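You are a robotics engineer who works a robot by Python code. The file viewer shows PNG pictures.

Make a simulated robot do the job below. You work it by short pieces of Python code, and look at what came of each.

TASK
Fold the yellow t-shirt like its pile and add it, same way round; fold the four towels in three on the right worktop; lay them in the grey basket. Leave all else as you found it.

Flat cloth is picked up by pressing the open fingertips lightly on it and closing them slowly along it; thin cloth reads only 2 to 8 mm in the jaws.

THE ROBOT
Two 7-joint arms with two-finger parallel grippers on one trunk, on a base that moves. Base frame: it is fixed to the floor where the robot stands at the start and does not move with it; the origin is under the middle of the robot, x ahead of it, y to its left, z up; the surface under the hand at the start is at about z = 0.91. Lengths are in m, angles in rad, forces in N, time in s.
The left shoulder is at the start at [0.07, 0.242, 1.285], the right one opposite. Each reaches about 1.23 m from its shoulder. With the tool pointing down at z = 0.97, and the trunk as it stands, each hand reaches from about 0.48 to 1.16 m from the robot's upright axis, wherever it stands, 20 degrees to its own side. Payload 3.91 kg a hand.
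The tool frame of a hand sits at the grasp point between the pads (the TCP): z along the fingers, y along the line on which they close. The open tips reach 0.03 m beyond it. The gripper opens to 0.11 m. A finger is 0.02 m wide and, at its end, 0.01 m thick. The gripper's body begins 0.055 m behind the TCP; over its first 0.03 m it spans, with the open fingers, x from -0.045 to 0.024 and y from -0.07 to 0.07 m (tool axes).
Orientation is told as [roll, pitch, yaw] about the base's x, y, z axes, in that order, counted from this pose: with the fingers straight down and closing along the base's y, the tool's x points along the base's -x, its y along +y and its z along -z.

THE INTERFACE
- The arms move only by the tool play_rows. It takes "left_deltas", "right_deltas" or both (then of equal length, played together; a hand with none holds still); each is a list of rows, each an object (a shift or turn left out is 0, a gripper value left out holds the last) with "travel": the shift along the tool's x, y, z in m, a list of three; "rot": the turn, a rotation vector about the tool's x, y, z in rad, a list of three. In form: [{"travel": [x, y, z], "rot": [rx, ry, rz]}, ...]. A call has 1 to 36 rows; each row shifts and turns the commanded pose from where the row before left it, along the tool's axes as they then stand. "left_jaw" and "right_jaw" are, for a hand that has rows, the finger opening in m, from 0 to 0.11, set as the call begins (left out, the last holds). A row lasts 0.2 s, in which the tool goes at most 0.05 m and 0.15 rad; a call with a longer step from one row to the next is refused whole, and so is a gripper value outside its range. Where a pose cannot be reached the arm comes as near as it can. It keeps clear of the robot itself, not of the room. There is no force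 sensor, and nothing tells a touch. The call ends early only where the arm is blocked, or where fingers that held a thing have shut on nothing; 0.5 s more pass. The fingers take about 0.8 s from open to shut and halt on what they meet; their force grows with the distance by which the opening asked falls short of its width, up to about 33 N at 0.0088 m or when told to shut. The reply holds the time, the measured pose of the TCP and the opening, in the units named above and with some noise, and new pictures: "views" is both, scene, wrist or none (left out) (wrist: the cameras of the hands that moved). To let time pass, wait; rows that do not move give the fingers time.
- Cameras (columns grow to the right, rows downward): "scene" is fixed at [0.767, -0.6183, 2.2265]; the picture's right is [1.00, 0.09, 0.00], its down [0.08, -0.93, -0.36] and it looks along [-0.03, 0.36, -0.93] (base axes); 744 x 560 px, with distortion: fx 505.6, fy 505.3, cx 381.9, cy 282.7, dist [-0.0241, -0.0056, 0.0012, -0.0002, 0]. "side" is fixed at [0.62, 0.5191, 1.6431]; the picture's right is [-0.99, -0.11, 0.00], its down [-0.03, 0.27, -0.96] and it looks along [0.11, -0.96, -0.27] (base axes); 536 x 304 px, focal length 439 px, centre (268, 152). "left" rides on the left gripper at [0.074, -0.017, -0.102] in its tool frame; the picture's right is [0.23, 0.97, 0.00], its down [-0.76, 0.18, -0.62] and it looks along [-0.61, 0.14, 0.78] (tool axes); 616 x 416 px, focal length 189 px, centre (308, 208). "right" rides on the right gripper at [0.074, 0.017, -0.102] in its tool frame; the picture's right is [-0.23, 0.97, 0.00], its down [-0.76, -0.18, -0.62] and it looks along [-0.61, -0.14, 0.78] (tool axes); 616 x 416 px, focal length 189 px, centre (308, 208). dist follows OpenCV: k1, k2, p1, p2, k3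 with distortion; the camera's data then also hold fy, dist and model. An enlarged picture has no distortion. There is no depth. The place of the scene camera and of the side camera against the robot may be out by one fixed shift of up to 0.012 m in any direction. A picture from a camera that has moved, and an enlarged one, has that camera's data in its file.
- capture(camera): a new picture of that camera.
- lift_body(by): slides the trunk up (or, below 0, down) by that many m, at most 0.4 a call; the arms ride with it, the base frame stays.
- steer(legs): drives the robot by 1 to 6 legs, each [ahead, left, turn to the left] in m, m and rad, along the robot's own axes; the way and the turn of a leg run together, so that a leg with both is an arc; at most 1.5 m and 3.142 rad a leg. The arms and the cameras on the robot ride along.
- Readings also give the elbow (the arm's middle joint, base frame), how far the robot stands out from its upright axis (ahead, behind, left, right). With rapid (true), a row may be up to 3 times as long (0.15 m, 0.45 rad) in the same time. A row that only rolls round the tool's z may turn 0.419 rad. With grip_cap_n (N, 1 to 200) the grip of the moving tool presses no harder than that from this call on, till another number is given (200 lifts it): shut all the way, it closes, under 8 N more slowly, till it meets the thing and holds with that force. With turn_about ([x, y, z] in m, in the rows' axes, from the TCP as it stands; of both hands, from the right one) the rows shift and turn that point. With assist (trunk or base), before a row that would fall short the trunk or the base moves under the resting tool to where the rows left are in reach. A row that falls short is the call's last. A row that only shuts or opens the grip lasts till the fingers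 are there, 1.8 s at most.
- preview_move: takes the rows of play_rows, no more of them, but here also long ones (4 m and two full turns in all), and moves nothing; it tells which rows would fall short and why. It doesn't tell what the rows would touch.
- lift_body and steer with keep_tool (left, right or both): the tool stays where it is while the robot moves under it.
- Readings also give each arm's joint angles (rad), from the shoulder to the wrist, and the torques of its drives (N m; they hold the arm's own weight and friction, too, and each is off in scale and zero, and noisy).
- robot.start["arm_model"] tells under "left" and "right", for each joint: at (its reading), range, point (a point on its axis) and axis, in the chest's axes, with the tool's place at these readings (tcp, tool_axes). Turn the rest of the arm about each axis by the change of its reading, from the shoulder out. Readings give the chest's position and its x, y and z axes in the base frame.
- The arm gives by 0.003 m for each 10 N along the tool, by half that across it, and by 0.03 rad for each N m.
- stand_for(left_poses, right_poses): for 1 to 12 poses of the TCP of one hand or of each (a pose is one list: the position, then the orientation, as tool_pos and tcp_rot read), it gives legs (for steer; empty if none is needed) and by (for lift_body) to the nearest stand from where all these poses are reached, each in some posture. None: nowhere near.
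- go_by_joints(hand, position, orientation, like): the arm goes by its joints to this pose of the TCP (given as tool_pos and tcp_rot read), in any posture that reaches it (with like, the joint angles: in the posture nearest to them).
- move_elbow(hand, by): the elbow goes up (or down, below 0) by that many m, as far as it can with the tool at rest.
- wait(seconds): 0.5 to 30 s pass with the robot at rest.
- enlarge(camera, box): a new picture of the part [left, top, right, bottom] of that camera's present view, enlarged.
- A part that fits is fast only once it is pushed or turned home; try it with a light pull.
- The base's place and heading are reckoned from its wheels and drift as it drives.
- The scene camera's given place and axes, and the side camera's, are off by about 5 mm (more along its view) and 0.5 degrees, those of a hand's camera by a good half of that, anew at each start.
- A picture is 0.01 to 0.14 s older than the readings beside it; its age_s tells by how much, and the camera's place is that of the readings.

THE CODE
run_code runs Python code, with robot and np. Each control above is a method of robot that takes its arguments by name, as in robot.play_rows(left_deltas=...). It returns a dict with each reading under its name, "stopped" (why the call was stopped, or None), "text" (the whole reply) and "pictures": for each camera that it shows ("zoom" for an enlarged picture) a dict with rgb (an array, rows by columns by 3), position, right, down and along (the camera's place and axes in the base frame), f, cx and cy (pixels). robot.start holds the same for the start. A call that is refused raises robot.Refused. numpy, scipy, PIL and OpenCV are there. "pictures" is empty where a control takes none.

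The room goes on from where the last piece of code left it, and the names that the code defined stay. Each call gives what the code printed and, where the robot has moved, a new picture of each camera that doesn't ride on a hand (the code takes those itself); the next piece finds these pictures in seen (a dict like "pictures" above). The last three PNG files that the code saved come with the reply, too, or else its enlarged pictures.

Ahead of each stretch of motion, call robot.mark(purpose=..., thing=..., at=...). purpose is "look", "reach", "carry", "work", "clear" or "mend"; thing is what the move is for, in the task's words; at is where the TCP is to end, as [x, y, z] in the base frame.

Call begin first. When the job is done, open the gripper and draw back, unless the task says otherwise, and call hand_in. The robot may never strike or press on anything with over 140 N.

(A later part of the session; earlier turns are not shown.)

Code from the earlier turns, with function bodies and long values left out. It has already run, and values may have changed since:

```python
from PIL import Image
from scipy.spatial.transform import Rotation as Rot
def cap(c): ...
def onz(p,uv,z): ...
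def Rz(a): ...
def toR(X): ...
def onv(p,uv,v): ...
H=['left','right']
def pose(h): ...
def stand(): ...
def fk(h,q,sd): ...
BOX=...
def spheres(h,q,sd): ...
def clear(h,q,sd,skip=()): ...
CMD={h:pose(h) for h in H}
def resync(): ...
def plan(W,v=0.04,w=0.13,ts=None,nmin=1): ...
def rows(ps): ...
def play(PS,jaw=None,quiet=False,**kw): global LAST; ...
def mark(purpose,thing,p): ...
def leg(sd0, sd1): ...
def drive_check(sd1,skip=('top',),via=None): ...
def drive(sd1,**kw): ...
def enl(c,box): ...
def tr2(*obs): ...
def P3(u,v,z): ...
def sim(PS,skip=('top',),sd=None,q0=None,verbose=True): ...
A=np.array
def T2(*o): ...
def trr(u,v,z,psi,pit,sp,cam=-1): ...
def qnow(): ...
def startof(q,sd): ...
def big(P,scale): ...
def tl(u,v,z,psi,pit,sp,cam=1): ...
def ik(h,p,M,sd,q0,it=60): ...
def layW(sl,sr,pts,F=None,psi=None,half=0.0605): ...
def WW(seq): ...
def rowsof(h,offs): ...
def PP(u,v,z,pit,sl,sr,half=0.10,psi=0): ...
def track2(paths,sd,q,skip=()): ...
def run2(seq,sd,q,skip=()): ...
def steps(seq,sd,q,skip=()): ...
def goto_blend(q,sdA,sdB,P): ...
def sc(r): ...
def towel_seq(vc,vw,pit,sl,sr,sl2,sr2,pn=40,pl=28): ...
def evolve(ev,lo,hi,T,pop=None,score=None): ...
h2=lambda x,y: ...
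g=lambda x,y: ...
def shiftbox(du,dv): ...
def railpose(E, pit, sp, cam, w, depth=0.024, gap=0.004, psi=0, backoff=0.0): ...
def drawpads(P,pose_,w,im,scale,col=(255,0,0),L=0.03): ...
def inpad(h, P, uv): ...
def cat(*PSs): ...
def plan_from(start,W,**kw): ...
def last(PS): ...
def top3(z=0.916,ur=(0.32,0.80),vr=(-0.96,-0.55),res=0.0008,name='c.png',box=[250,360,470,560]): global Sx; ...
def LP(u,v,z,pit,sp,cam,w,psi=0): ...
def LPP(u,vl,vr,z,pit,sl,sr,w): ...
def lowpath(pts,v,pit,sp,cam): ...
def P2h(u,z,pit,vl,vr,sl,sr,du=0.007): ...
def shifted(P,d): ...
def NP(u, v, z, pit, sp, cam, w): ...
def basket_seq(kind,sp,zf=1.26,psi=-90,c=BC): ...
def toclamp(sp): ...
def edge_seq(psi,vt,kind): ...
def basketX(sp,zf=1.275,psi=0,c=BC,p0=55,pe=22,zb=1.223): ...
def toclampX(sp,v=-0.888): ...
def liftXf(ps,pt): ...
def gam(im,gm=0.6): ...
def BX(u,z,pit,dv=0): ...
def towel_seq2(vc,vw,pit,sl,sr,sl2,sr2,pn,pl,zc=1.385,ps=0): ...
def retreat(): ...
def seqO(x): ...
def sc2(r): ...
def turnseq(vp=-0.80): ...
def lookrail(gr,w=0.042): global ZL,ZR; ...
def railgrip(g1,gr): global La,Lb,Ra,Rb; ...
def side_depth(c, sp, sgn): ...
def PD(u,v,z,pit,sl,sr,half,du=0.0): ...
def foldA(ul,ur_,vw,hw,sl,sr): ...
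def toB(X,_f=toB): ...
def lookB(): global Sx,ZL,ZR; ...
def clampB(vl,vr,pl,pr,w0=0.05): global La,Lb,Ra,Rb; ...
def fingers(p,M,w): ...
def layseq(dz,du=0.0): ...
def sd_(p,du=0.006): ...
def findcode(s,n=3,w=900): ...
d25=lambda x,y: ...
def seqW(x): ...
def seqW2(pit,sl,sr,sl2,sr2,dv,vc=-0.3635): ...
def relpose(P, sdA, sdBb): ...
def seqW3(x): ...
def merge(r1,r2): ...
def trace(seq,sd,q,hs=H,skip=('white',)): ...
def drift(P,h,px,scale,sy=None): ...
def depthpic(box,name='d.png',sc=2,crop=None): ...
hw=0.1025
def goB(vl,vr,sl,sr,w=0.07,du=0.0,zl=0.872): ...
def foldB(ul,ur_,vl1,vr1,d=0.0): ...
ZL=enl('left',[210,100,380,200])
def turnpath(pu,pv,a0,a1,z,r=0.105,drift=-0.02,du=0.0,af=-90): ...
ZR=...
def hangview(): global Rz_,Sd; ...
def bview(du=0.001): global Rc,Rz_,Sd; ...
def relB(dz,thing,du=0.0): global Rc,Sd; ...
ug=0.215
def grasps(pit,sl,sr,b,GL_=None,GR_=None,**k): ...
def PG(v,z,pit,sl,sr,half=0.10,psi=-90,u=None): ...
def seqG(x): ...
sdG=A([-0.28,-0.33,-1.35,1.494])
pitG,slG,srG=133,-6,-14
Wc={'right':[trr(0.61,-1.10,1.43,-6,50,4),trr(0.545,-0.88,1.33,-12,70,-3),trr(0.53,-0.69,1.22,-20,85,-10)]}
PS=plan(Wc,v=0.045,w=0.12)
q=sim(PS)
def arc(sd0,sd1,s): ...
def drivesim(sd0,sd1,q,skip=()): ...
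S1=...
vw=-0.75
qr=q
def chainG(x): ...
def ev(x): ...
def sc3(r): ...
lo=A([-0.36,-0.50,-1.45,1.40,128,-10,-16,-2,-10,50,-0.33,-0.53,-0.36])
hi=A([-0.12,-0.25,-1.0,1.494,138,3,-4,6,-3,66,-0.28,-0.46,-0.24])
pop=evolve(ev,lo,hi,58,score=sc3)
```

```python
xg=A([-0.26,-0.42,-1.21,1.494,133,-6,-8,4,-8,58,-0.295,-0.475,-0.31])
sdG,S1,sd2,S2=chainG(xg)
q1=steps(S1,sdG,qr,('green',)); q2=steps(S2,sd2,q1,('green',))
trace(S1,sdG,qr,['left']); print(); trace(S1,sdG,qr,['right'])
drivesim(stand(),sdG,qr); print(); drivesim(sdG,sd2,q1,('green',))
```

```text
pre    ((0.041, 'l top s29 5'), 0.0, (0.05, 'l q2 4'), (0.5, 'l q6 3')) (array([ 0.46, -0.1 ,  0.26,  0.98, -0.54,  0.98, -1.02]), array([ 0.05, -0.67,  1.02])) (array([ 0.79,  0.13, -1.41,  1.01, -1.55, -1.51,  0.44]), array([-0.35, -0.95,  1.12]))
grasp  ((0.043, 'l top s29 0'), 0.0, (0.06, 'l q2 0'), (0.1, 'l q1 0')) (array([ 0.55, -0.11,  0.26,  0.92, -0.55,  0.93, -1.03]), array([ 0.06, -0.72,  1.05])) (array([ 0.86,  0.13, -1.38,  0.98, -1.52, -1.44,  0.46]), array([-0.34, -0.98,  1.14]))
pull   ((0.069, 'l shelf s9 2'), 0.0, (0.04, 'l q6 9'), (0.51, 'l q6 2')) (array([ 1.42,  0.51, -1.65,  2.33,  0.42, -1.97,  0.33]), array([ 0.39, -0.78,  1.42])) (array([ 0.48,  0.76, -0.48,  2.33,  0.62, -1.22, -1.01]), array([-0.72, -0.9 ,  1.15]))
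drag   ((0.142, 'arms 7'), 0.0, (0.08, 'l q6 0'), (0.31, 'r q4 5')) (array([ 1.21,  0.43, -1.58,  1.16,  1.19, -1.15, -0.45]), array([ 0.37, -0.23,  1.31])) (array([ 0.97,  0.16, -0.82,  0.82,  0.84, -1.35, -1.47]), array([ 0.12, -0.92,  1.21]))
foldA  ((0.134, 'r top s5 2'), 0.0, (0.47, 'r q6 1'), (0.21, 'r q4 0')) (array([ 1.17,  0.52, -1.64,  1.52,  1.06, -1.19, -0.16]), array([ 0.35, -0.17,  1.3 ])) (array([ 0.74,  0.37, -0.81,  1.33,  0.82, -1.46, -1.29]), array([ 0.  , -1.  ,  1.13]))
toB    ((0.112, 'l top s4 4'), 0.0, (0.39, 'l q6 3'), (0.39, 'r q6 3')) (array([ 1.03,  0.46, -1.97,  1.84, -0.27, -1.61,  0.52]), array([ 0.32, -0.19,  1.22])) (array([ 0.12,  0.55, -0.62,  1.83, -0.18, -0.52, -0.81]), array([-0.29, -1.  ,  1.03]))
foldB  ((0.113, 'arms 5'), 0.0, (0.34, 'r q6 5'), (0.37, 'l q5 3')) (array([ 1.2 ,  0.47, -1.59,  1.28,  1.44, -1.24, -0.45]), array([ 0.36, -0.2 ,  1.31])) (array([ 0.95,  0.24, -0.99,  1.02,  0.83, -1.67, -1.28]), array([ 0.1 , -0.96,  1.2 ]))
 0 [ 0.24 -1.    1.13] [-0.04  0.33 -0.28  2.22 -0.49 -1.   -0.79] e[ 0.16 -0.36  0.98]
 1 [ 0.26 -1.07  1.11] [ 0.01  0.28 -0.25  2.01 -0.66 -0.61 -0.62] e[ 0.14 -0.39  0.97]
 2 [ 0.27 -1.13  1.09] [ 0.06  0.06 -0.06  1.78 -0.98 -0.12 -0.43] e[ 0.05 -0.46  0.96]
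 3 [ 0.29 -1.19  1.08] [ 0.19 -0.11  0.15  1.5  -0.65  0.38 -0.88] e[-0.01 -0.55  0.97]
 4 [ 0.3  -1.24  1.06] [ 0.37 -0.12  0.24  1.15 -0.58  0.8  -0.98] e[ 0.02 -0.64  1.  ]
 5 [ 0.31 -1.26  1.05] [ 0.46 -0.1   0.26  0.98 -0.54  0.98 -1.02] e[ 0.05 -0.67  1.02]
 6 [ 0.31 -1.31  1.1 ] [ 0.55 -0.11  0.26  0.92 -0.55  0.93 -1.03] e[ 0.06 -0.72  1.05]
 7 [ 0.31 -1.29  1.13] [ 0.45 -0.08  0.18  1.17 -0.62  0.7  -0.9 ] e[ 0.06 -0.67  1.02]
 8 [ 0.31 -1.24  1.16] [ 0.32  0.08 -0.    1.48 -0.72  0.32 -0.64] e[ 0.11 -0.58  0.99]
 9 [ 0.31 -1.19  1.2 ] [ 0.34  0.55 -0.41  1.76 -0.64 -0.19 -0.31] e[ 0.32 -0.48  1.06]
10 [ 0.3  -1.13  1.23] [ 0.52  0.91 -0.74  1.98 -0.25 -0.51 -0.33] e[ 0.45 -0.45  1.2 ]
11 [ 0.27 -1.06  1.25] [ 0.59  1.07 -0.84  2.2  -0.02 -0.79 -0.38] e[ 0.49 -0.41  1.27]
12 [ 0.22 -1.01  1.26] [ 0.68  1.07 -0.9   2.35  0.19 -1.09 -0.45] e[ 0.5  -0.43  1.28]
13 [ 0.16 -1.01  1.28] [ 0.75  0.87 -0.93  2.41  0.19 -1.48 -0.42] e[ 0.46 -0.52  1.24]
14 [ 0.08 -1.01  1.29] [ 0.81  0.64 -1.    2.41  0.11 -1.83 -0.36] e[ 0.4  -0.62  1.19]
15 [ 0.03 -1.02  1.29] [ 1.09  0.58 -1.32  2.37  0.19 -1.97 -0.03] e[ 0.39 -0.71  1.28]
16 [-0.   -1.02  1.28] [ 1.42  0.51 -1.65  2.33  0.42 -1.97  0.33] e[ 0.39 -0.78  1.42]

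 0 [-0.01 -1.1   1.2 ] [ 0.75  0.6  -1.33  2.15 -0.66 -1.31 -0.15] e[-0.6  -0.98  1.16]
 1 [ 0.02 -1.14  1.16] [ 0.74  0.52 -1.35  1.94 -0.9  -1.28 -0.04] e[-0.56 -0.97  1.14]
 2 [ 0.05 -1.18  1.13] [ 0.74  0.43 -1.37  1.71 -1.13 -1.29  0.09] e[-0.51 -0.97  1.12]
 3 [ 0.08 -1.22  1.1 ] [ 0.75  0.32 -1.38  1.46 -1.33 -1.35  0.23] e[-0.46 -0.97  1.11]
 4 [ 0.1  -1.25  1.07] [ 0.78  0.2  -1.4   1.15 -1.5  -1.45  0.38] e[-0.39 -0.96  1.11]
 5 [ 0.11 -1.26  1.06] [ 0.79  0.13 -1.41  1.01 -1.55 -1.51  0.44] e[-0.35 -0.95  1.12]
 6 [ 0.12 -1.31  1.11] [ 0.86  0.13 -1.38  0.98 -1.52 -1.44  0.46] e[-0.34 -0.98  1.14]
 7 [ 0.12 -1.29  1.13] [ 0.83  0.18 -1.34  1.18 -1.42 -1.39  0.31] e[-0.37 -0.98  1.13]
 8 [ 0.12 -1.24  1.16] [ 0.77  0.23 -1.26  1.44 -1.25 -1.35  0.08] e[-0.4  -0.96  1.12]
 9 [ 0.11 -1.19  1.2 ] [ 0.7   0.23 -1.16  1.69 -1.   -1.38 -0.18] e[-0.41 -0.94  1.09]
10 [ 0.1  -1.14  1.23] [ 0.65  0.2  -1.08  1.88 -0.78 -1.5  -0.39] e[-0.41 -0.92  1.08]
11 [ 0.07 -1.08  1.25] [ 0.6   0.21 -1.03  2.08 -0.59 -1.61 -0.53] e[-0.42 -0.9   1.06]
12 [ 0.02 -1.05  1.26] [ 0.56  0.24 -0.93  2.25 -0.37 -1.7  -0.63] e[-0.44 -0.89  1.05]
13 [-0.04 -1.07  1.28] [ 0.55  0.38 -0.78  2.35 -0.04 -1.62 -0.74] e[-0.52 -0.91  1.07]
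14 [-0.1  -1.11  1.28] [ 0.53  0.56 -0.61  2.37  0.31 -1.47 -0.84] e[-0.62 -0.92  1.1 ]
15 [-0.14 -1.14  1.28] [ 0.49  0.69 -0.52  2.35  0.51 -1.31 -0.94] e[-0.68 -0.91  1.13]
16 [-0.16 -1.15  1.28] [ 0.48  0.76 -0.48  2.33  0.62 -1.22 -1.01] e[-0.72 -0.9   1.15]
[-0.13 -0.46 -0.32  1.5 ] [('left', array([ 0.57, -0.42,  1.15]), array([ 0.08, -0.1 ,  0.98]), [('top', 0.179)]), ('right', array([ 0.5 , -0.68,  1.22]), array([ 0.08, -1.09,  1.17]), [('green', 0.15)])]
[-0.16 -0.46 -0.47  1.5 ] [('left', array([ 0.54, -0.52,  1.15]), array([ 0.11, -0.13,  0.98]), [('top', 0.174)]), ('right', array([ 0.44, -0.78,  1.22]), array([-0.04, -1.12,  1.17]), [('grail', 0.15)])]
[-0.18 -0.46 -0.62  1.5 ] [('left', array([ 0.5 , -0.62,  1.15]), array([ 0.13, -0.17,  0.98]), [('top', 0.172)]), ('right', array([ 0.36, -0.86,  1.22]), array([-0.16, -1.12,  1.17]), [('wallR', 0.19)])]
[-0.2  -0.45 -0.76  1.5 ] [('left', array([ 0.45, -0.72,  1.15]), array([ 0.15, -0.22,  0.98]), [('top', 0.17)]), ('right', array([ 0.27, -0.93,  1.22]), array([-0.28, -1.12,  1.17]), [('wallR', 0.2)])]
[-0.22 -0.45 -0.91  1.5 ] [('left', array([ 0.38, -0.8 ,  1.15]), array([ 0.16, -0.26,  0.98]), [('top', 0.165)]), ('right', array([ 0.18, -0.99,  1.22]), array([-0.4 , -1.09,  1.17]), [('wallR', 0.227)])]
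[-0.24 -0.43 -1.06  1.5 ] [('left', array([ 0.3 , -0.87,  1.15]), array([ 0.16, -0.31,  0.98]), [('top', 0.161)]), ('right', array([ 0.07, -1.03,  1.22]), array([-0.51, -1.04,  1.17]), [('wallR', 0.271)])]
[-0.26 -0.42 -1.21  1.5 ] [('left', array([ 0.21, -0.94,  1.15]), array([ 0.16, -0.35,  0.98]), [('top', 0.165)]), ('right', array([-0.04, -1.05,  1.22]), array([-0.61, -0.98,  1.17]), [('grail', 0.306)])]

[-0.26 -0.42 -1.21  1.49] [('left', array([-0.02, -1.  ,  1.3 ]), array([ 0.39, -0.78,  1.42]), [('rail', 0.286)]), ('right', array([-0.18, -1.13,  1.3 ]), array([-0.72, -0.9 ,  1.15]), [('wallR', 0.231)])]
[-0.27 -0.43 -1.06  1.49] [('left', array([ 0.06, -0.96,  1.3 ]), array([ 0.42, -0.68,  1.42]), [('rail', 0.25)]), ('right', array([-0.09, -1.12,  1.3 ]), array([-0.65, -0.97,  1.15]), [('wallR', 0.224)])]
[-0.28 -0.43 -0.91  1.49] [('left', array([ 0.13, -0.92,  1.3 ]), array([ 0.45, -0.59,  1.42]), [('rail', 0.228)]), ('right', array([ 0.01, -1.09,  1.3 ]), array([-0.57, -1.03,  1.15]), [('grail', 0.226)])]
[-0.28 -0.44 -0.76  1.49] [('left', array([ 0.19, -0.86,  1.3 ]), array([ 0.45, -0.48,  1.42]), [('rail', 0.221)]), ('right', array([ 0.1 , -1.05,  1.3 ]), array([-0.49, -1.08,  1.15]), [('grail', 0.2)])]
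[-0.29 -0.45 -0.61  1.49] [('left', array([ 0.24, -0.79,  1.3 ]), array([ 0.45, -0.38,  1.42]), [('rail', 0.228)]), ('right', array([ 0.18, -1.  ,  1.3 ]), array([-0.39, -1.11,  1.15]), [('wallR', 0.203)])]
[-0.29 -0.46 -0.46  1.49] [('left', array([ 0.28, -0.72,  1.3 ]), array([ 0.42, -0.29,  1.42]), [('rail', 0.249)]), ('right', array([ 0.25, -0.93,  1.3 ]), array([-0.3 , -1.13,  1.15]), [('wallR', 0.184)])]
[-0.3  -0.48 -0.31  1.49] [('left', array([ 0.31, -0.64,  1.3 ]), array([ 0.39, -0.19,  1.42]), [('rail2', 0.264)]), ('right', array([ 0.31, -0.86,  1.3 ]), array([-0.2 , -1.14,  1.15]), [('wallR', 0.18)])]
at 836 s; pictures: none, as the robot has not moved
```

```python
for pn in (68,76):
    xg=A([-0.26,-0.42,-1.21,1.494,133,-6,-8,4,-8,pn,-0.295,-0.475,-0.31])
    sdG,S1,sd2,S2=chainG(xg); S2[0]=('drag',WW([PD(0.335,vw,1.20,55,4,-8,hw),PD(0.367,vw,1.10,40,4,-8,hw),PD(0.442,vw,0.995,26,4,-8,hw),PD(0.542,vw,0.958,16,4,-8,hw),PD(0.66,vw,0.95,10,4,-8,hw)]))
    q1=steps(S1,sdG,qr,('green',)); q2=steps(S2,sd2,q1,('green',)); print()
mark('reach','green towel',P3(0.215,-1.30,1.10))
PS=plan(Wc,v=0.045,w=0.12)
play(PS,jaw=0.046)
drive_check(sdG,skip=())
```

```text
pre    ((0.041, 'l top s29 5'), 0.0, (0.05, 'l q2 4'), (0.5, 'l q6 3')) (array([ 0.46, -0.1 ,  0.26,  0.98, -0.54,  0.98, -1.02]), array([ 0.05, -0.67,  1.02])) (array([ 0.79,  0.13, -1.41,  1.01, -1.55, -1.51,  0.44]), array([-0.35, -0.95,  1.12]))
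grasp  ((0.043, 'l top s29 0'), 0.0, (0.06, 'l q2 0'), (0.1, 'l q1 0')) (array([ 0.55, -0.11,  0.26,  0.92, -0.55,  0.93, -1.03]), array([ 0.06, -0.72,  1.05])) (array([ 0.86,  0.13, -1.38,  0.98, -1.52, -1.44,  0.46]), array([-0.34, -0.98,  1.14]))
pull   ((0.069, 'l shelf s9 2'), 0.0, (0.09, 'l q2 0'), (0.51, 'l q6 2')) (array([ 0.52,  0.25, -0.89,  2.34, -0.53, -1.87, -0.69]), array([ 0.19, -0.63,  1.04])) (array([ 0.5 ,  0.91, -0.63,  2.35,  0.43, -0.95, -0.82]), array([-0.77, -0.91,  1.2 ]))
drag   ((0.137, 'r wallR s19 0'), 0.0, (0.14, 'l q6 0'), (0.31, 'r q4 5')) (array([ 0.71,  0.12, -0.45,  1.16,  0.32, -1.59, -0.91]), array([ 0.23, -0.33,  1.1 ])) (array([ 1.02,  0.2 , -0.99,  0.82,  0.99, -1.3 , -1.43]), array([ 0.13, -0.94,  1.23]))
foldA  ((0.134, 'r top s5 2'), 0.0, (0.23, 'l q6 1'), (0.21, 'r q4 0')) (array([ 0.49,  0.15, -0.49,  1.52,  0.28, -1.71, -0.79]), array([ 0.14, -0.29,  1.03])) (array([ 0.83,  0.44, -0.99,  1.33,  0.95, -1.37, -1.21]), array([ 0.01, -1.04,  1.17]))
toB    ((0.112, 'l top s4 4'), 0.0, (0.34, 'l q6 0'), (0.5, 'r q5 3')) (array([ 0.11,  0.29, -0.81,  1.84, -0.79, -1.11, -0.3 ]), array([-0.03, -0.17,  0.97])) (array([ 0.22,  0.65, -0.79,  1.83, -0.31, -0.56, -0.55]), array([-0.27, -1.06,  1.06]))
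foldB  ((0.113, 'arms 5'), 0.0, (0.15, 'l q6 4'), (0.41, 'r q5 1')) (array([ 0.61,  0.07, -0.35,  1.28,  0.41, -1.85, -0.89]), array([ 0.18, -0.34,  1.07])) (array([ 1.02,  0.28, -1.17,  1.02,  0.99, -1.59, -1.22]), array([ 0.11, -0.98,  1.23]))

pre    ((0.041, 'l top s29 5'), 0.0, (0.05, 'l q2 4'), (0.5, 'l q6 3')) (array([ 0.46, -0.1 ,  0.26,  0.98, -0.54,  0.98, -1.02]), array([ 0.05, -0.67,  1.02])) (array([ 0.79,  0.13, -1.41,  1.01, -1.55, -1.51,  0.44]), array([-0.35, -0.95,  1.12]))
grasp  ((0.043, 'l top s29 0'), 0.0, (0.06, 'l q2 0'), (0.1, 'l q1 0')) (array([ 0.55, -0.11,  0.26,  0.92, -0.55,  0.93, -1.03]), array([ 0.06, -0.72,  1.05])) (array([ 0.86,  0.13, -1.38,  0.98, -1.52, -1.44,  0.46]), array([-0.34, -0.98,  1.14]))
pull   ((0.069, 'l shelf s9 2'), 0.0, (0.09, 'l q2 0'), (0.51, 'l q6 2')) (array([ 0.64,  0.37, -1.07,  2.33, -0.57, -1.87, -0.51]), array([ 0.27, -0.65,  1.09])) (array([ 0.53,  0.98, -0.75,  2.35,  0.19, -0.79, -0.62]), array([-0.8 , -0.91,  1.23]))
drag   ((0.11, 'r wallR s19 1'), 0.0, (0.09, 'l q6 1'), (0.29, 'r q4 6')) (array([ 0.75,  0.2 , -0.6 ,  1.16,  0.46, -1.55, -0.82]), array([ 0.25, -0.3 ,  1.12])) (array([ 1.07,  0.22, -1.13,  0.82,  1.11, -1.25, -1.4 ]), array([ 0.13, -0.96,  1.25]))
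foldA  ((0.133, 'r pile s25 1'), 0.0, (0.27, 'l q6 1'), (0.21, 'r q4 0')) (array([ 0.55,  0.25, -0.63,  1.52,  0.41, -1.67, -0.67]), array([ 0.18, -0.25,  1.06])) (array([ 0.92,  0.48, -1.15,  1.33,  1.05, -1.29, -1.16]), array([ 0.02, -1.06,  1.2 ]))
toB    ((0.112, 'l top s4 4'), 0.0, (0.37, 'l q6 0'), (0.57, 'r q5 3')) (array([ 0.23,  0.39, -0.97,  1.84, -0.73, -1.22, -0.18]), array([ 0.04, -0.14,  1.  ])) (array([ 0.32,  0.72, -0.95,  1.83, -0.4 , -0.6 , -0.35]), array([-0.25, -1.09,  1.1 ]))
foldB  ((0.113, 'arms 5'), 0.0, (0.21, 'l q6 4'), (0.46, 'r q5 1')) (array([ 0.65,  0.17, -0.51,  1.28,  0.59, -1.79, -0.78]), array([ 0.21, -0.3 ,  1.09])) (array([ 1.09,  0.3 , -1.31,  1.02,  1.11, -1.53, -1.19]), array([ 0.12, -0.99,  1.26]))

  left [ 0.5651 -0.4234  1.15  ] d [-1.   0.9  0.9] rot err 0.002 w 0.0598 q [-0.05  0.33 -0.28  2.31 -0.45 -1.19 -0.86] elb [ 0.07 -0.1   0.98]
  right [ 0.5004 -0.6855  1.223 ] d [-0.1 -0.7  0.4] rot err 0.003 w 0.0456 q [ 0.77  0.62 -1.31  2.24 -0.53 -1.34 -0.2 ] elb [ 0.08 -1.09  1.17]
  stand [-0.1335 -0.4604 -0.3193  1.4951] t 839.9 stopped None
[(('right', 'green'), 0.15), (('right', 'grail'), 0.155), (('left', 'top'), 0.157), (('left', 'tap'), 0.203), (('right', 'wallR'), 0.204)]
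at 840 s; pictures: scene, side
```

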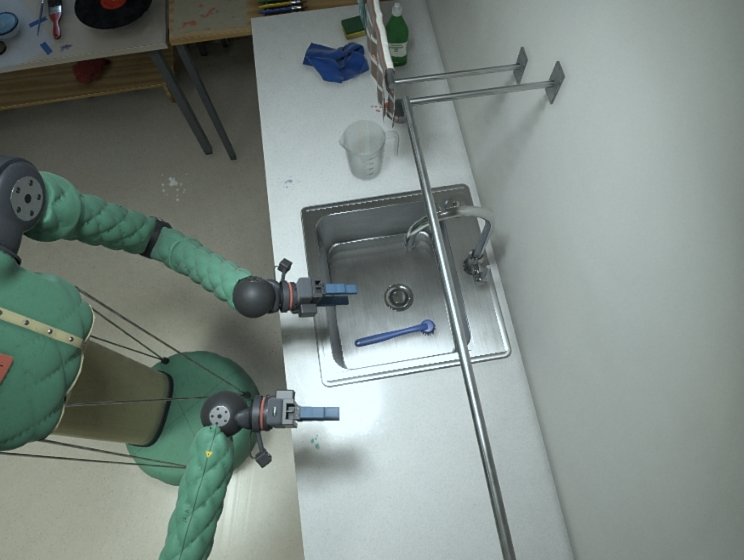

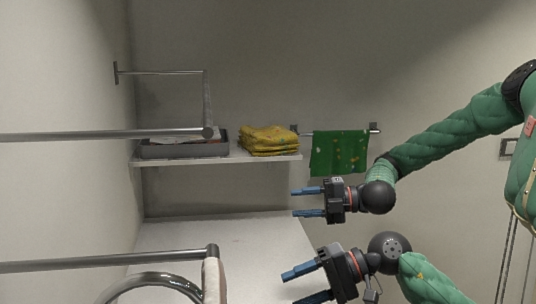

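```python
drive(sdG)
Lc=cap('left');Rc=cap('right')
Image.fromarray(gam(np.hstack([big(Lc,1.25),big(Rc,1.25)]))).save('a.png')
```

```text
left [ 0.2194 -0.9298  1.1505] d [0. 0. 0.] rot err 0.000 w 0.0598 q [-0.05  0.33 -0.28  2.31 -0.45 -1.19 -0.86] elb [ 0.15 -0.35  0.98]
  right [-0.0227 -1.0488  1.2234] d [0. 0. 0.] rot err 0.000 w 0.0456 q [ 0.77  0.62 -1.31  2.24 -0.53 -1.34 -0.2 ] elb [-0.6  -0.98  1.17]
  stand [-0.2591 -0.419  -1.1953  1.4951] t 843.1 stopped None
at 843 s; pictures: scene, side, a.png
```

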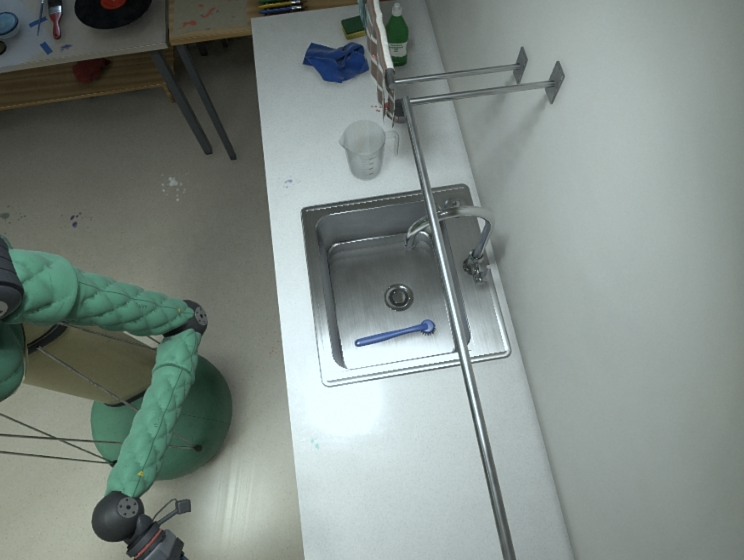

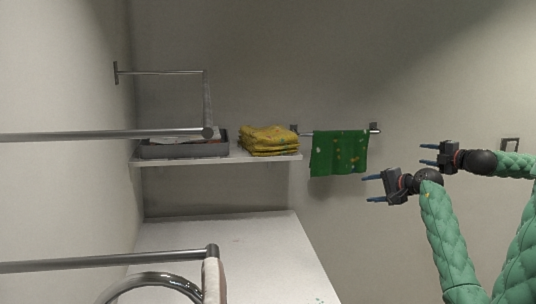

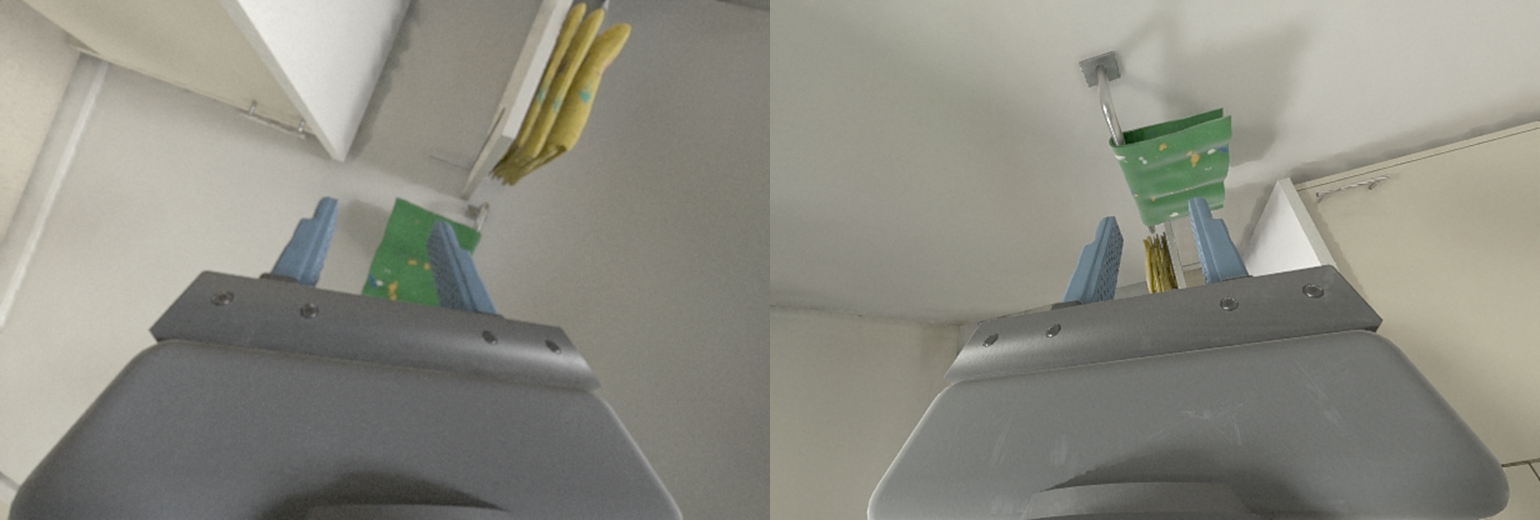

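```python
ZLo=enl('left',[240,100,420,240]); ZRo=enl('right',[240,30,440,200])
Image.fromarray(gam(big(ZLo,2))).save('a.png'); Image.fromarray(gam(big(ZRo,2))).save('b.png')
```

```text
at 843 s; pictures: a.png, b.png
```

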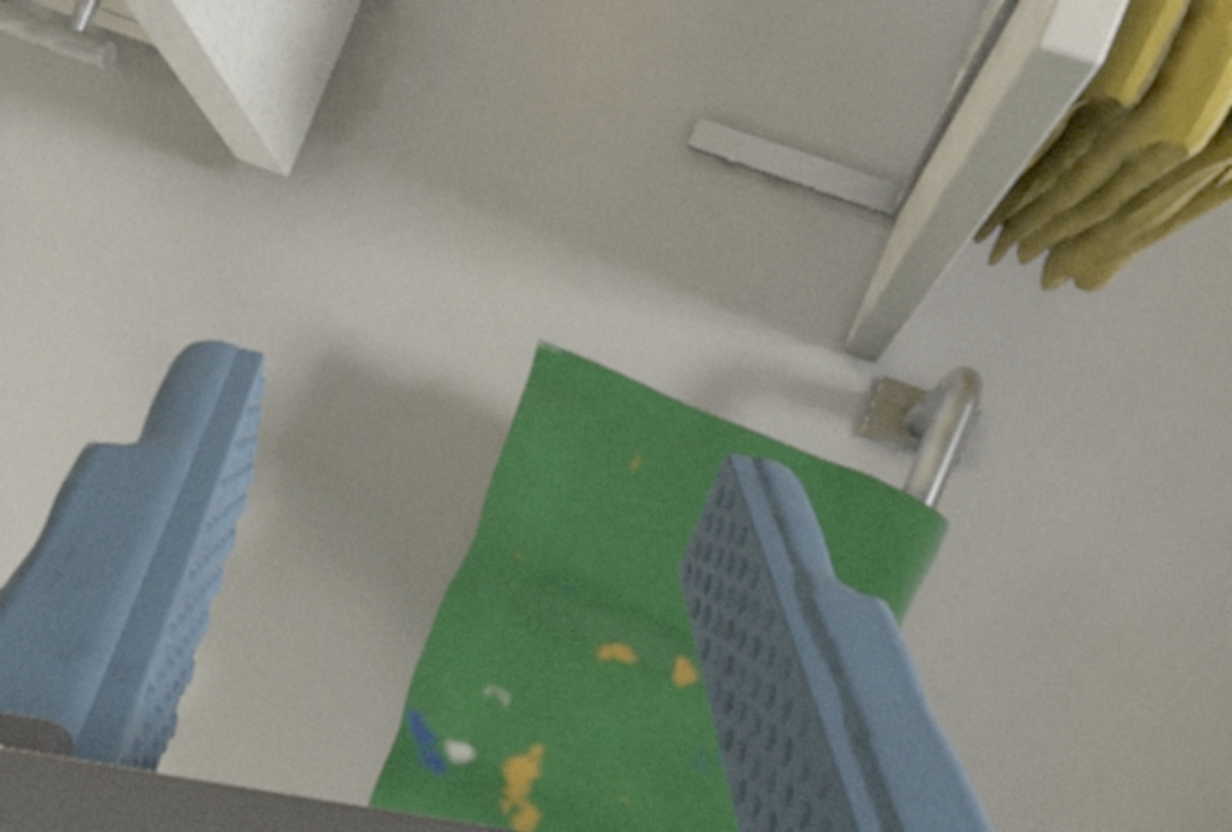

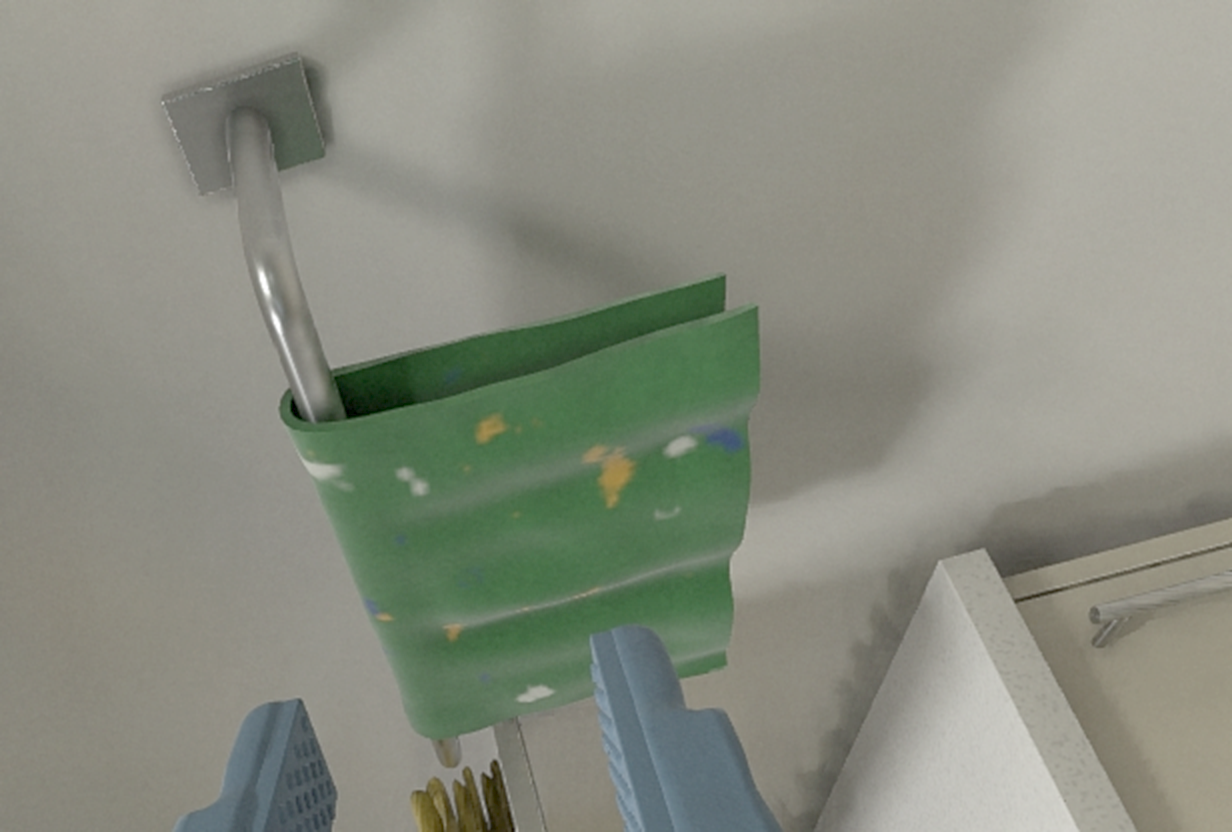

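```python
print('FL',T2((ZLo,h2(540,343)),(ZRo,h2(726,667))))
print('white spot',T2((ZLo,h2(459,751)),(ZRo,h2(681,447))),'blue',T2((ZLo,h2(425,742)),(ZRo,h2(718,438))),'ring',T2((ZLo,h2(497,693)),(ZRo,h2(667,514))))
print('top corner',T2((ZLo,h2(289,176)),(ZRo,h2(939,561))),'handle',T2((ZLo,h2(108,55)),(ZRo,h2(1095,614))))
print('shelf corner',toR(onz(ZLo,h2(1100,68),1.22)),'top edge',toR(onz(ZLo,h2(190,0),0.9108)),toR(onz(ZRo,h2(1085,830),0.9108)))
Dg0=sd_(enl('side',[285,112,395,190]),0.0)
for nm,p,q_ in (('white',(797,531),(681,447)),('FR',(922,584),(758,307)),('FL',(383,636),(726,667)),('brR',(994,137),(248,125))):
    print(nm,T2((Dg0,d25(*p)),(ZRo,h2(*q_))))
```

```text
FL (array([ 0.347, -1.284,  1.077]), array([0.0032, 0.0032]))
white spot (array([ 0.17 , -1.287,  1.112]), array([0.0032, 0.0032])) blue (array([ 0.168, -1.284,  1.097]), array([0.0033, 0.0033])) ring (array([ 0.199, -1.28 ,  1.118]), array([0.0033, 0.0033]))
top corner (array([ 0.402, -1.353,  0.908]), array([0.0041, 0.0041])) handle (array([ 0.404, -1.286,  0.836]), array([0.0049, 0.0049]))
shelf corner [ 0.4238 -1.1171  1.22  ] top edge [ 0.4016 -1.2037  0.9108] [ 0.3959 -1.1514  0.9108]
white (array([ 0.16 , -1.277,  1.115]), array([0.003, 0.003]))
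FR (array([ 0.105, -1.276,  1.091]), array([0.0036, 0.0036]))
FL (array([ 0.334, -1.276,  1.079]), array([0.0042, 0.0042]))
brR (array([ 0.051, -1.366,  1.253]), array([0.0037, 0.0037]))
at 843 s; pictures: 1416_zoom.png
```

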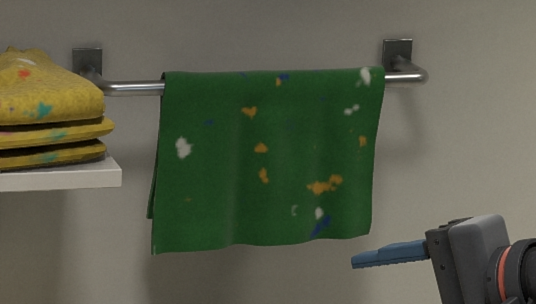

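```python
Dg0=sd_(enl('side',[285,112,395,190]),0.013)
print('FR',T2((Dg0,d25(922,584)),(ZRo,h2(758,307))),'BR',onv(ZRo,h2(725,275),-1.305))
BOXkeep={k:(v[0].copy(),v[1].copy()) for k,v in BOX.items()}
shiftbox(0.015,0.018); ug=0.231
GL=P3(0.327,-1.285,1.077); GR=P3(0.137,-1.284,1.088); pitG,slG,srG=133,-6,-8
g7=grasps(pitG,slG,srG,0.07)
def midp(h,s,dz,pw,tgt):
    p0,M0=CMD[h]; p1,M1=tgt[h]; Rv=Rot.from_matrix(M0.T@M1).as_rotvec()
    return (p0+(p1-p0)*s+A([0,0,dz]),M0@Rot.from_rotvec(Rv*pw).as_matrix())
PS=plan({h:[midp(h,0.5,0,0.45,g7),g7[h]] for h in H},v=0.035,w=0.11); q=sim(PS,skip=())
t=robot.preview_move(**{h+'_deltas':rows(PS[h]) for h in H})['text']; print(t)
qq=qnow()
for i in range(0,len(PS['left']),2):
    qq['left'],e=ik('left',*PS['left'][i],stand(),qq['left']); print(i,qq['left'].round(2),fk('left',qq['left'],stand())[2][3].round(2),fk('left',qq['left'],stand())[2][5].round(3),round(clear('left',qq['left'],stand())['top'],3))
```

```text
FR (array([ 0.114, -1.286,  1.087]), array([0.0032, 0.0032])) BR [ 0.1125 -1.305   1.0966]
 sim left n 13 err 0.000 [ 0.44 -0.1   0.26  1.02 -0.56  0.97 -0.98] elb [ 0.05 -0.66  1.02] (0.03, 'q2', 9) [('top', (0.006, 13)), ('top*', (0.006, 13)), ('green', (0.121, 13))]
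 sim right n 13 err 0.000 [ 0.8   0.13 -1.44  1.04 -1.52 -1.54  0.4 ] elb [-0.34 -0.96  1.12] (0.27, 'q4', 0) [('green', (0.115, 13)), ('wallR', (0.138, 13)), ('grail', (0.217, 8))]
 arms 0.075
every row is in reach
0 [-0.05  0.33 -0.28  2.31 -0.46 -1.19 -0.86] [ 0.15 -0.35  0.98] [ 0.109 -0.789  1.215] 0.181
2 [-0.03  0.33 -0.28  2.2  -0.51 -0.97 -0.77] [ 0.16 -0.36  0.98] [ 0.129 -0.817  1.177] 0.176
4 [ 0.    0.29 -0.25  2.03 -0.64 -0.64 -0.62] [ 0.15 -0.38  0.97] [ 0.161 -0.86   1.12 ] 0.185
6 [ 0.04  0.14 -0.13  1.84 -0.89 -0.24 -0.45] [ 0.09 -0.43  0.96] [ 0.194 -0.907  1.063] 0.137
8 [ 0.13 -0.09  0.12  1.62 -0.78  0.24 -0.73] [-0.01 -0.52  0.97] [ 0.228 -0.959  1.009] 0.087
10 [ 0.25 -0.06  0.12  1.36 -0.47  0.55 -1.  ] [ 0.03 -0.57  0.98] [ 0.263 -1.015  0.958] 0.042
12 [ 0.39 -0.05  0.15  1.09 -0.43  0.87 -1.04] [ 0.06 -0.63  1.01] [ 0.292 -1.068  0.918] 0.011
at 843 s; pictures: scene, side, 1417_zoom.png
```

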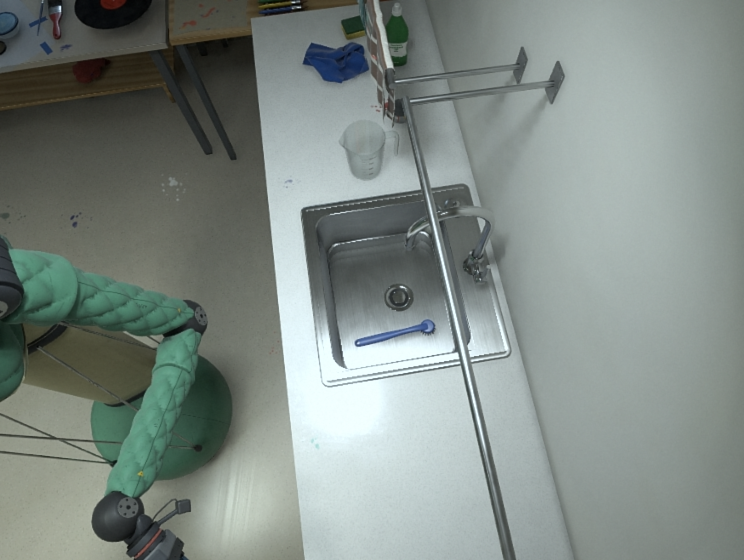

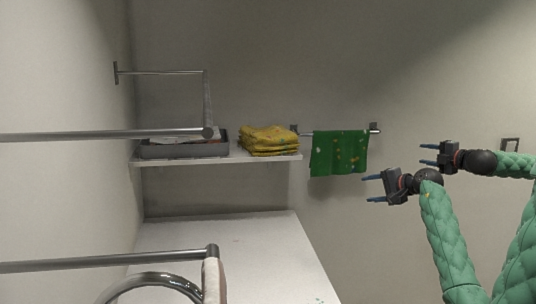

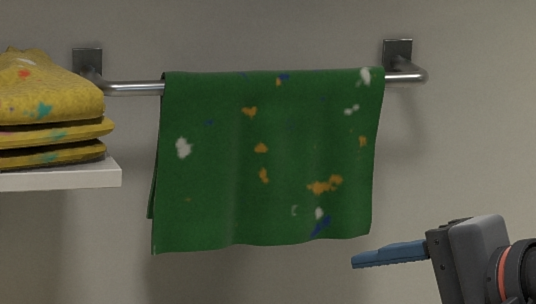

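```python
for pitG,b in ((133,0.045),(129,0.045),(126,0.045),(129,0.05)):
    g7=grasps(pitG,slG,srG,b)
    PS=plan({h:[midp(h,0.5,0.005,0.45,g7),g7[h]] for h in H},v=0.035,w=0.11); print(pitG,b); q=sim(PS,skip=())
    C,Rr=spheres('left',q['left'],stand()); lo_,hi_=BOX['top']; d=np.linalg.norm(np.maximum(np.maximum(lo_-C,C-hi_),0),axis=1)-Rr
    print([(int(i),C[i].round(3),round(d[i],3)) for i in np.argsort(d)[:3]])
```

```text
133 0.045
 sim left n 13 err 0.000 [ 0.47 -0.11  0.28  1.   -0.59  0.96 -0.97] elb [ 0.05 -0.68  1.03] (0.04, 'q2', 11) [('top', (0.023, 13)), ('top*', (0.023, 13)), ('green', (0.096, 13))]
 sim right n 13 err 0.000 [ 0.82  0.13 -1.43  1.03 -1.5  -1.52  0.41] elb [-0.34 -0.96  1.13] (0.27, 'q4', 0) [('green', (0.091, 12)), ('wallR', (0.12, 13)), ('grail', (0.197, 9))]
 arms 0.074
[(9, array([ 0.392, -1.16 ,  0.961]), np.float64(0.023)), (10, array([ 0.357, -1.146,  0.947]), np.float64(0.028)), (29, array([ 0.302, -1.098,  0.926]), np.float64(0.039))]
129 0.045
 sim left n 13 err 0.000 [ 0.44 -0.09  0.24  1.07 -0.6   0.85 -0.94] elb [ 0.05 -0.66  1.02] (0.07, 'q2', 11) [('top', (0.032, 13)), ('top*', (0.032, 13)), ('green', (0.097, 13))]
 sim right n 13 err 0.000 [ 0.82  0.15 -1.42  1.09 -1.44 -1.49  0.37] elb [-0.35 -0.97  1.13] (0.27, 'q4', 0) [('green', (0.092, 13)), ('wallR', (0.128, 13)), ('grail', (0.194, 9))]
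 arms 0.075
[(9, array([ 0.392, -1.152,  0.97 ]), np.float64(0.032)), (10, array([ 0.357, -1.137,  0.957]), np.float64(0.036)), (29, array([ 0.302, -1.088,  0.939]), np.float64(0.043))]
126 0.045
 sim left n 13 err 0.000 [ 0.42 -0.08  0.21  1.12 -0.62  0.78 -0.91] elb [ 0.06 -0.65  1.02] (0.08, 'q2', 9) [('top', (0.039, 13)), ('top*', (0.039, 13)), ('green', (0.097, 13))]
 sim right n 13 err 0.000 [ 0.82  0.16 -1.41  1.13 -1.4  -1.47  0.34] elb [-0.35 -0.97  1.13] (0.27, 'q4', 0) [('green', (0.092, 13)), ('wallR', (0.133, 13)), ('grail', (0.191, 10))]
 arms 0.075
[(9, array([ 0.392, -1.147,  0.977]), np.float64(0.039)), (10, array([ 0.357, -1.131,  0.965]), np.float64(0.043)), (29, array([ 0.302, -1.081,  0.95 ]), np.float64(0.046))]
129 0.05
 sim left n 13 err 0.000 [ 0.43 -0.1   0.24  1.08 -0.61  0.86 -0.94] elb [ 0.05 -0.66  1.02] (0.06, 'q2', 11) [('top', (0.028, 13)), ('top*', (0.028, 13)), ('green', (0.102, 13))]
 sim right n 13 err 0.000 [ 0.81  0.15 -1.42  1.09 -1.45 -1.49  0.37] elb [-0.35 -0.96  1.13] (0.27, 'q4', 0) [('green', (0.097, 13)), ('wallR', (0.132, 13)), ('grail', (0.198, 9))]
 arms 0.074
[(9, array([ 0.391, -1.148,  0.966]), np.float64(0.028)), (10, array([ 0.357, -1.133,  0.954]), np.float64(0.034)), (29, array([ 0.301, -1.084,  0.936]), np.float64(0.042))]
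at 843 s; pictures: none, as the robot has not moved
```

```python
pitG=131; g7=grasps(pitG,slG,srG,0.045,gap=0.005,depth=0.023)
PS=plan({h:[midp(h,0.5,0.005,0.45,g7),g7[h]] for h in H},v=0.03,w=0.10); q=sim(PS,skip=())
t=robot.preview_move(**{h+'_deltas':rows(PS[h]) for h in H})['text']; print(t)
if 'every row' in t: play(PS,jaw=0.046)
gr=grasps(pitG,slG,srG,0.0,gap=0.005,depth=0.023)
lookrail(gr,0.046)
```

```text
sim left n 14 err 0.000 [ 0.46 -0.1   0.26  1.04 -0.6   0.91 -0.96] elb [ 0.05 -0.67  1.03] (0.05, 'q2', 11) [('top', (0.026, 14)), ('top*', (0.026, 14)), ('green', (0.097, 14))]
 sim right n 14 err 0.000 [ 0.82  0.14 -1.43  1.06 -1.47 -1.5   0.39] elb [-0.34 -0.97  1.13] (0.27, 'q4', 0) [('green', (0.093, 14)), ('wallR', (0.124, 14)), ('grail', (0.196, 10))]
 arms 0.074
every row is in reach
  left [ 0.3235 -1.2358  1.0554] d [ 2.  -0.3  0.3] rot err 0.003 w 0.046 q [ 0.45 -0.11  0.27  1.06 -0.62  0.91 -0.94] elb [ 0.04 -0.66  1.03]
  right [ 0.1301 -1.2352  1.0654] d [ 0.4 -0.5 -0.9] rot err 0.006 w 0.0456 q [ 0.82  0.15 -1.43  1.07 -1.48 -1.51  0.38] elb [-0.35 -0.96  1.13]
  stand [-0.259  -0.4191 -1.1953  1.4952] t 847.7 stopped None
at 848 s; pictures: scene, side, a.png, b.png
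```

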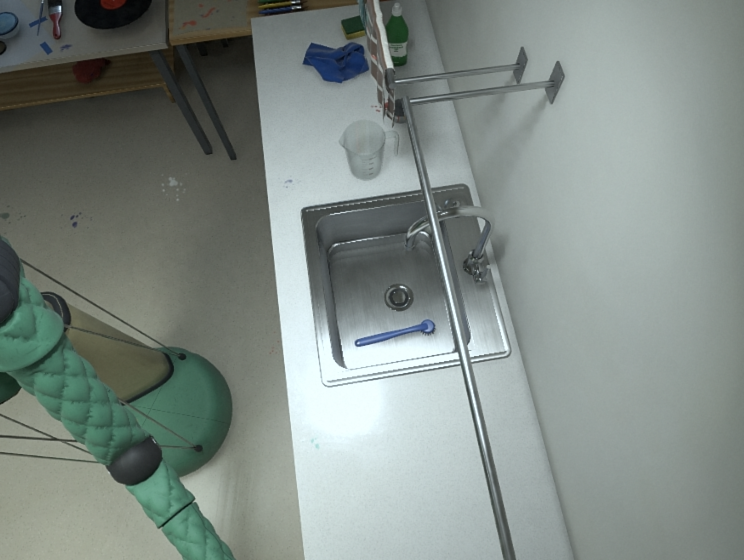

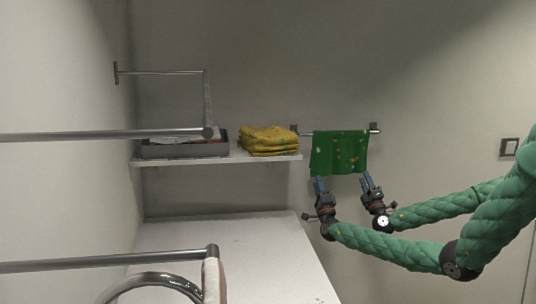

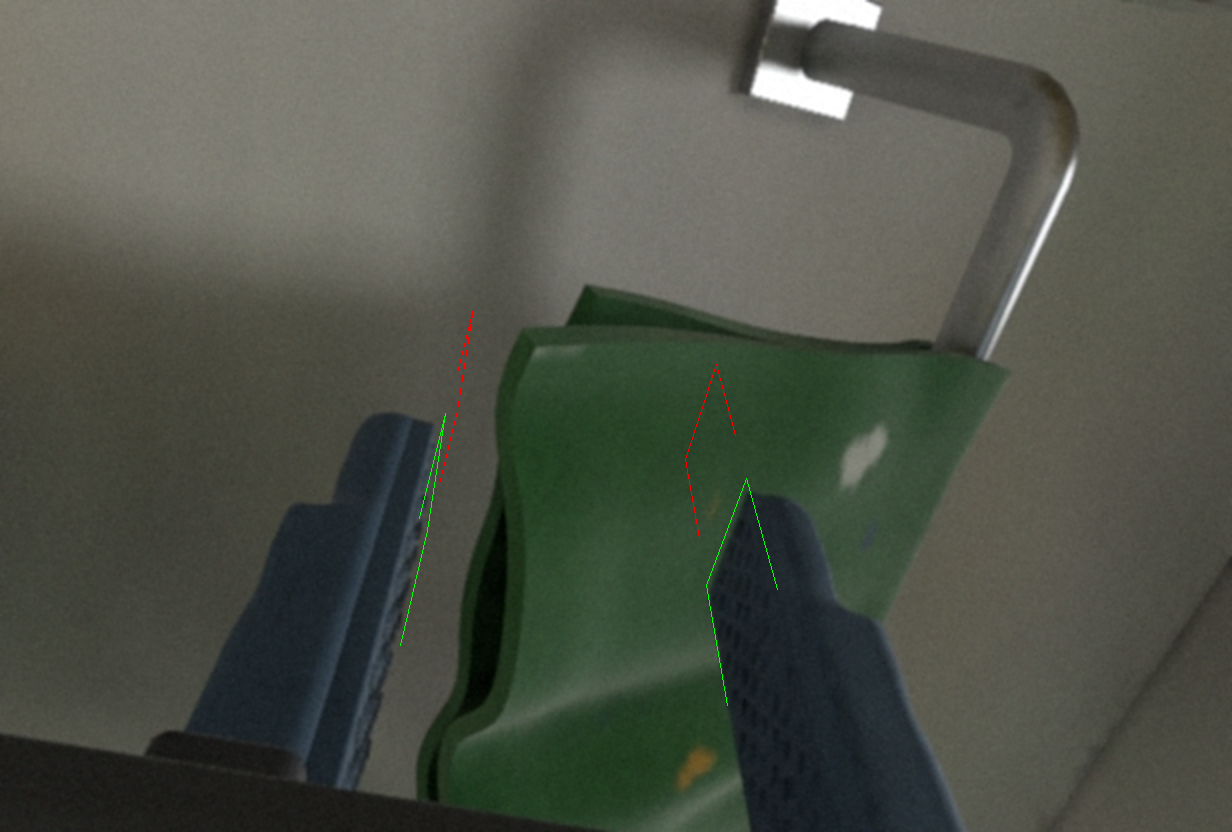

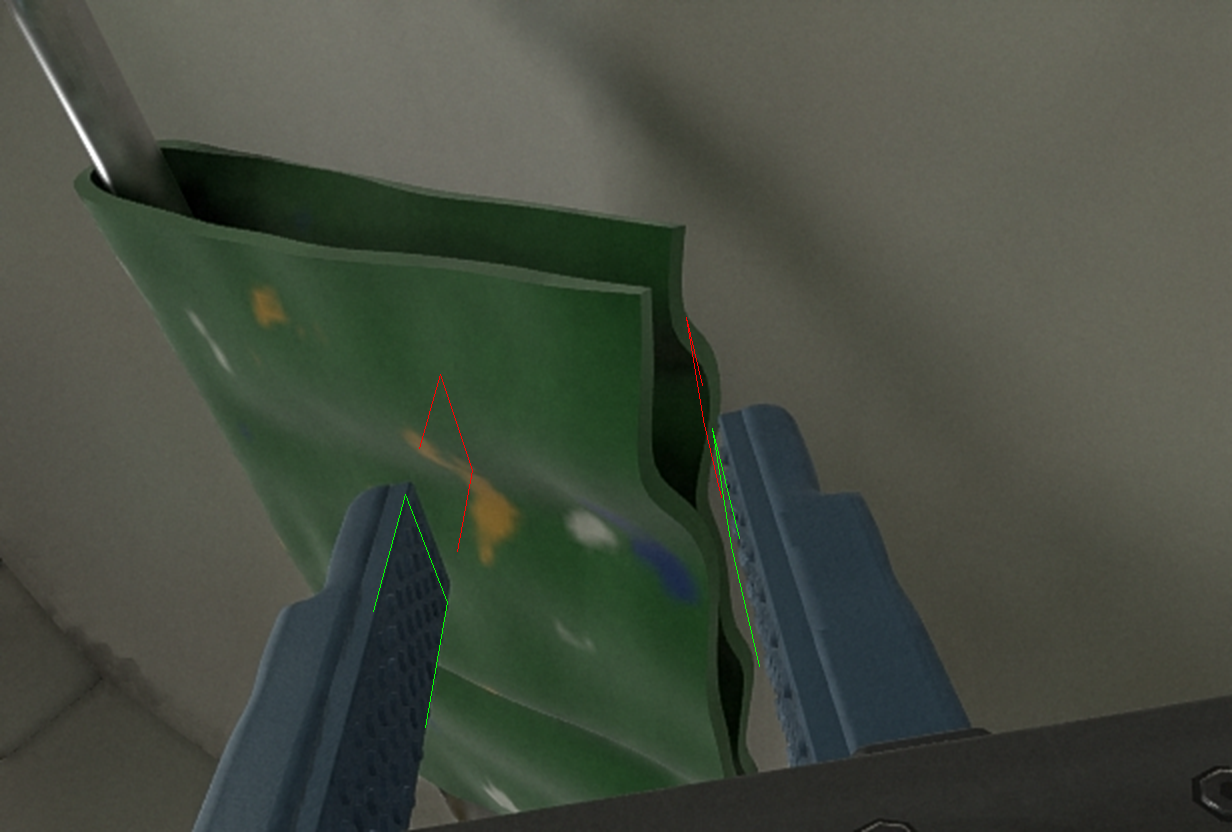

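```python
FL=tr2((ZL,h2(530,338)),(ZLo,h2(540,343))); FR=tr2((ZR,h2(646,290)),(ZRo,h2(758,307))); BR=tr2((ZR,h2(679,227)),(ZRo,h2(725,275)))
print('FL',FL,'FR',FR,'BR',BR)
print('FL2',T2((ZL,h2(530,338)),(Dg0,d25(383,636))),'BL',T2((ZL,h2(592,290)),(Dg0,d25(370,545))),'FR2',T2((ZR,h2(646,290)),(Dg0,d25(922,584))))
print('front L',[toR(onz(ZL,h2(*p),FL[0][2])).round(3) for p in ((508,400),(508,460),(516,540),(505,680))])
print('front R',[toR(onz(ZR,h2(*p),FR[0][2])).round(3) for p in ((647,340),(645,400),(648,465),(700,520))])
print('back R',[toR(onz(ZR,h2(*p),BR[0][2])).round(3) for p in ((678,280),(684,325),(708,365),(712,420),(703,480))])
for h,P in (('left',ZL),('right',ZR)):
    p,M=pose(h); sy=-0.017 if h=='left' else 0.017
    print(h,(toR(P['position'])-(p+M@A([0.074,sy,-0.102]))).round(4), (p-CMD[h][0]).round(4))
```

```text
FL (array([ 0.3453, -1.2779,  1.0748]), [0.0005, 0.0005]) FR (array([ 0.1149, -1.2886,  1.0894]), [0.0005, 0.0005]) BR (array([ 0.1141, -1.307 ,  1.0958]), [0.0001, 0.0001])
FL2 (array([ 0.346, -1.277,  1.074]), array([0.0003, 0.0003])) BL (array([ 0.348, -1.298,  1.107]), array([0.0001, 0.0001])) FR2 (array([ 0.113, -1.285,  1.085]), array([0.0014, 0.0014]))
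front L [array([ 0.335, -1.28 ,  1.075]), array([ 0.326, -1.277,  1.075]), array([ 0.314, -1.271,  1.075]), array([ 0.288, -1.266,  1.075])]
front R [array([ 0.122, -1.287,  1.089]), array([ 0.131, -1.284,  1.089]), array([ 0.142, -1.281,  1.089]), array([ 0.163, -1.292,  1.089])]
back R [array([ 0.122, -1.305,  1.096]), array([ 0.13 , -1.304,  1.096]), array([ 0.141, -1.309,  1.096]), array([ 0.152, -1.308,  1.096]), array([ 0.163, -1.302,  1.096])]
left [-0.0009  0.0016 -0.0021] [ 0.002  -0.0003  0.0003]
right [ 0.0005 -0.0015 -0.0001] [ 0.0004 -0.0005 -0.0009]
at 848 s; pictures: none, as the robot has not moved
```

```python
resync()
GL=P3(0.326,-1.277,1.075); GR=P3(0.135,-1.283,1.089)
def graspsW(b,w=0.046): return {'left':railpose(GL,pitG,slG,1,w,psi=-90,backoff=b,gap=0.004,depth=0.021),'right':railpose(GR,pitG,srG,-1,w,psi=-90,backoff=b,gap=0.004,depth=0.021)}
gr=graspsW(0); g1=graspsW(0.028)
PS=plan(WW([g1,gr]),v=0.02,w=0.1); sim(PS,skip=('green',))
t=robot.preview_move(**{h+'_deltas':rows(PS[h]) for h in H})['text']; print(t)
if 'every row' in t:
    play(PS,quiet=True)
    La=enl('left',[230,100,400,260]); Ra=enl('right',[230,100,400,260])
    Image.fromarray(gam(np.hstack([big(La,1.25),big(Ra,1.25)]))).save('a.png')
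```

```text
sim left n 3 err 0.000 [ 0.5  -0.11  0.27  1.03 -0.63  0.88 -0.94] elb [ 0.06 -0.69  1.04] (0.06, 'q2', 3) [('top', (0.026, 0)), ('top*', (0.026, 0)), ('wallR', (0.1, 3))]
 sim right n 3 err 0.000 [ 0.86  0.15 -1.41  1.05 -1.45 -1.46  0.39] elb [-0.34 -0.98  1.15] (0.47, 'q2', 0) [('wallR', (0.095, 3)), ('grail', (0.164, 3)), ('top', (0.225, 0))]
 arms 0.076
every row is in reach
at 849 s; pictures: scene, side, a.png
```

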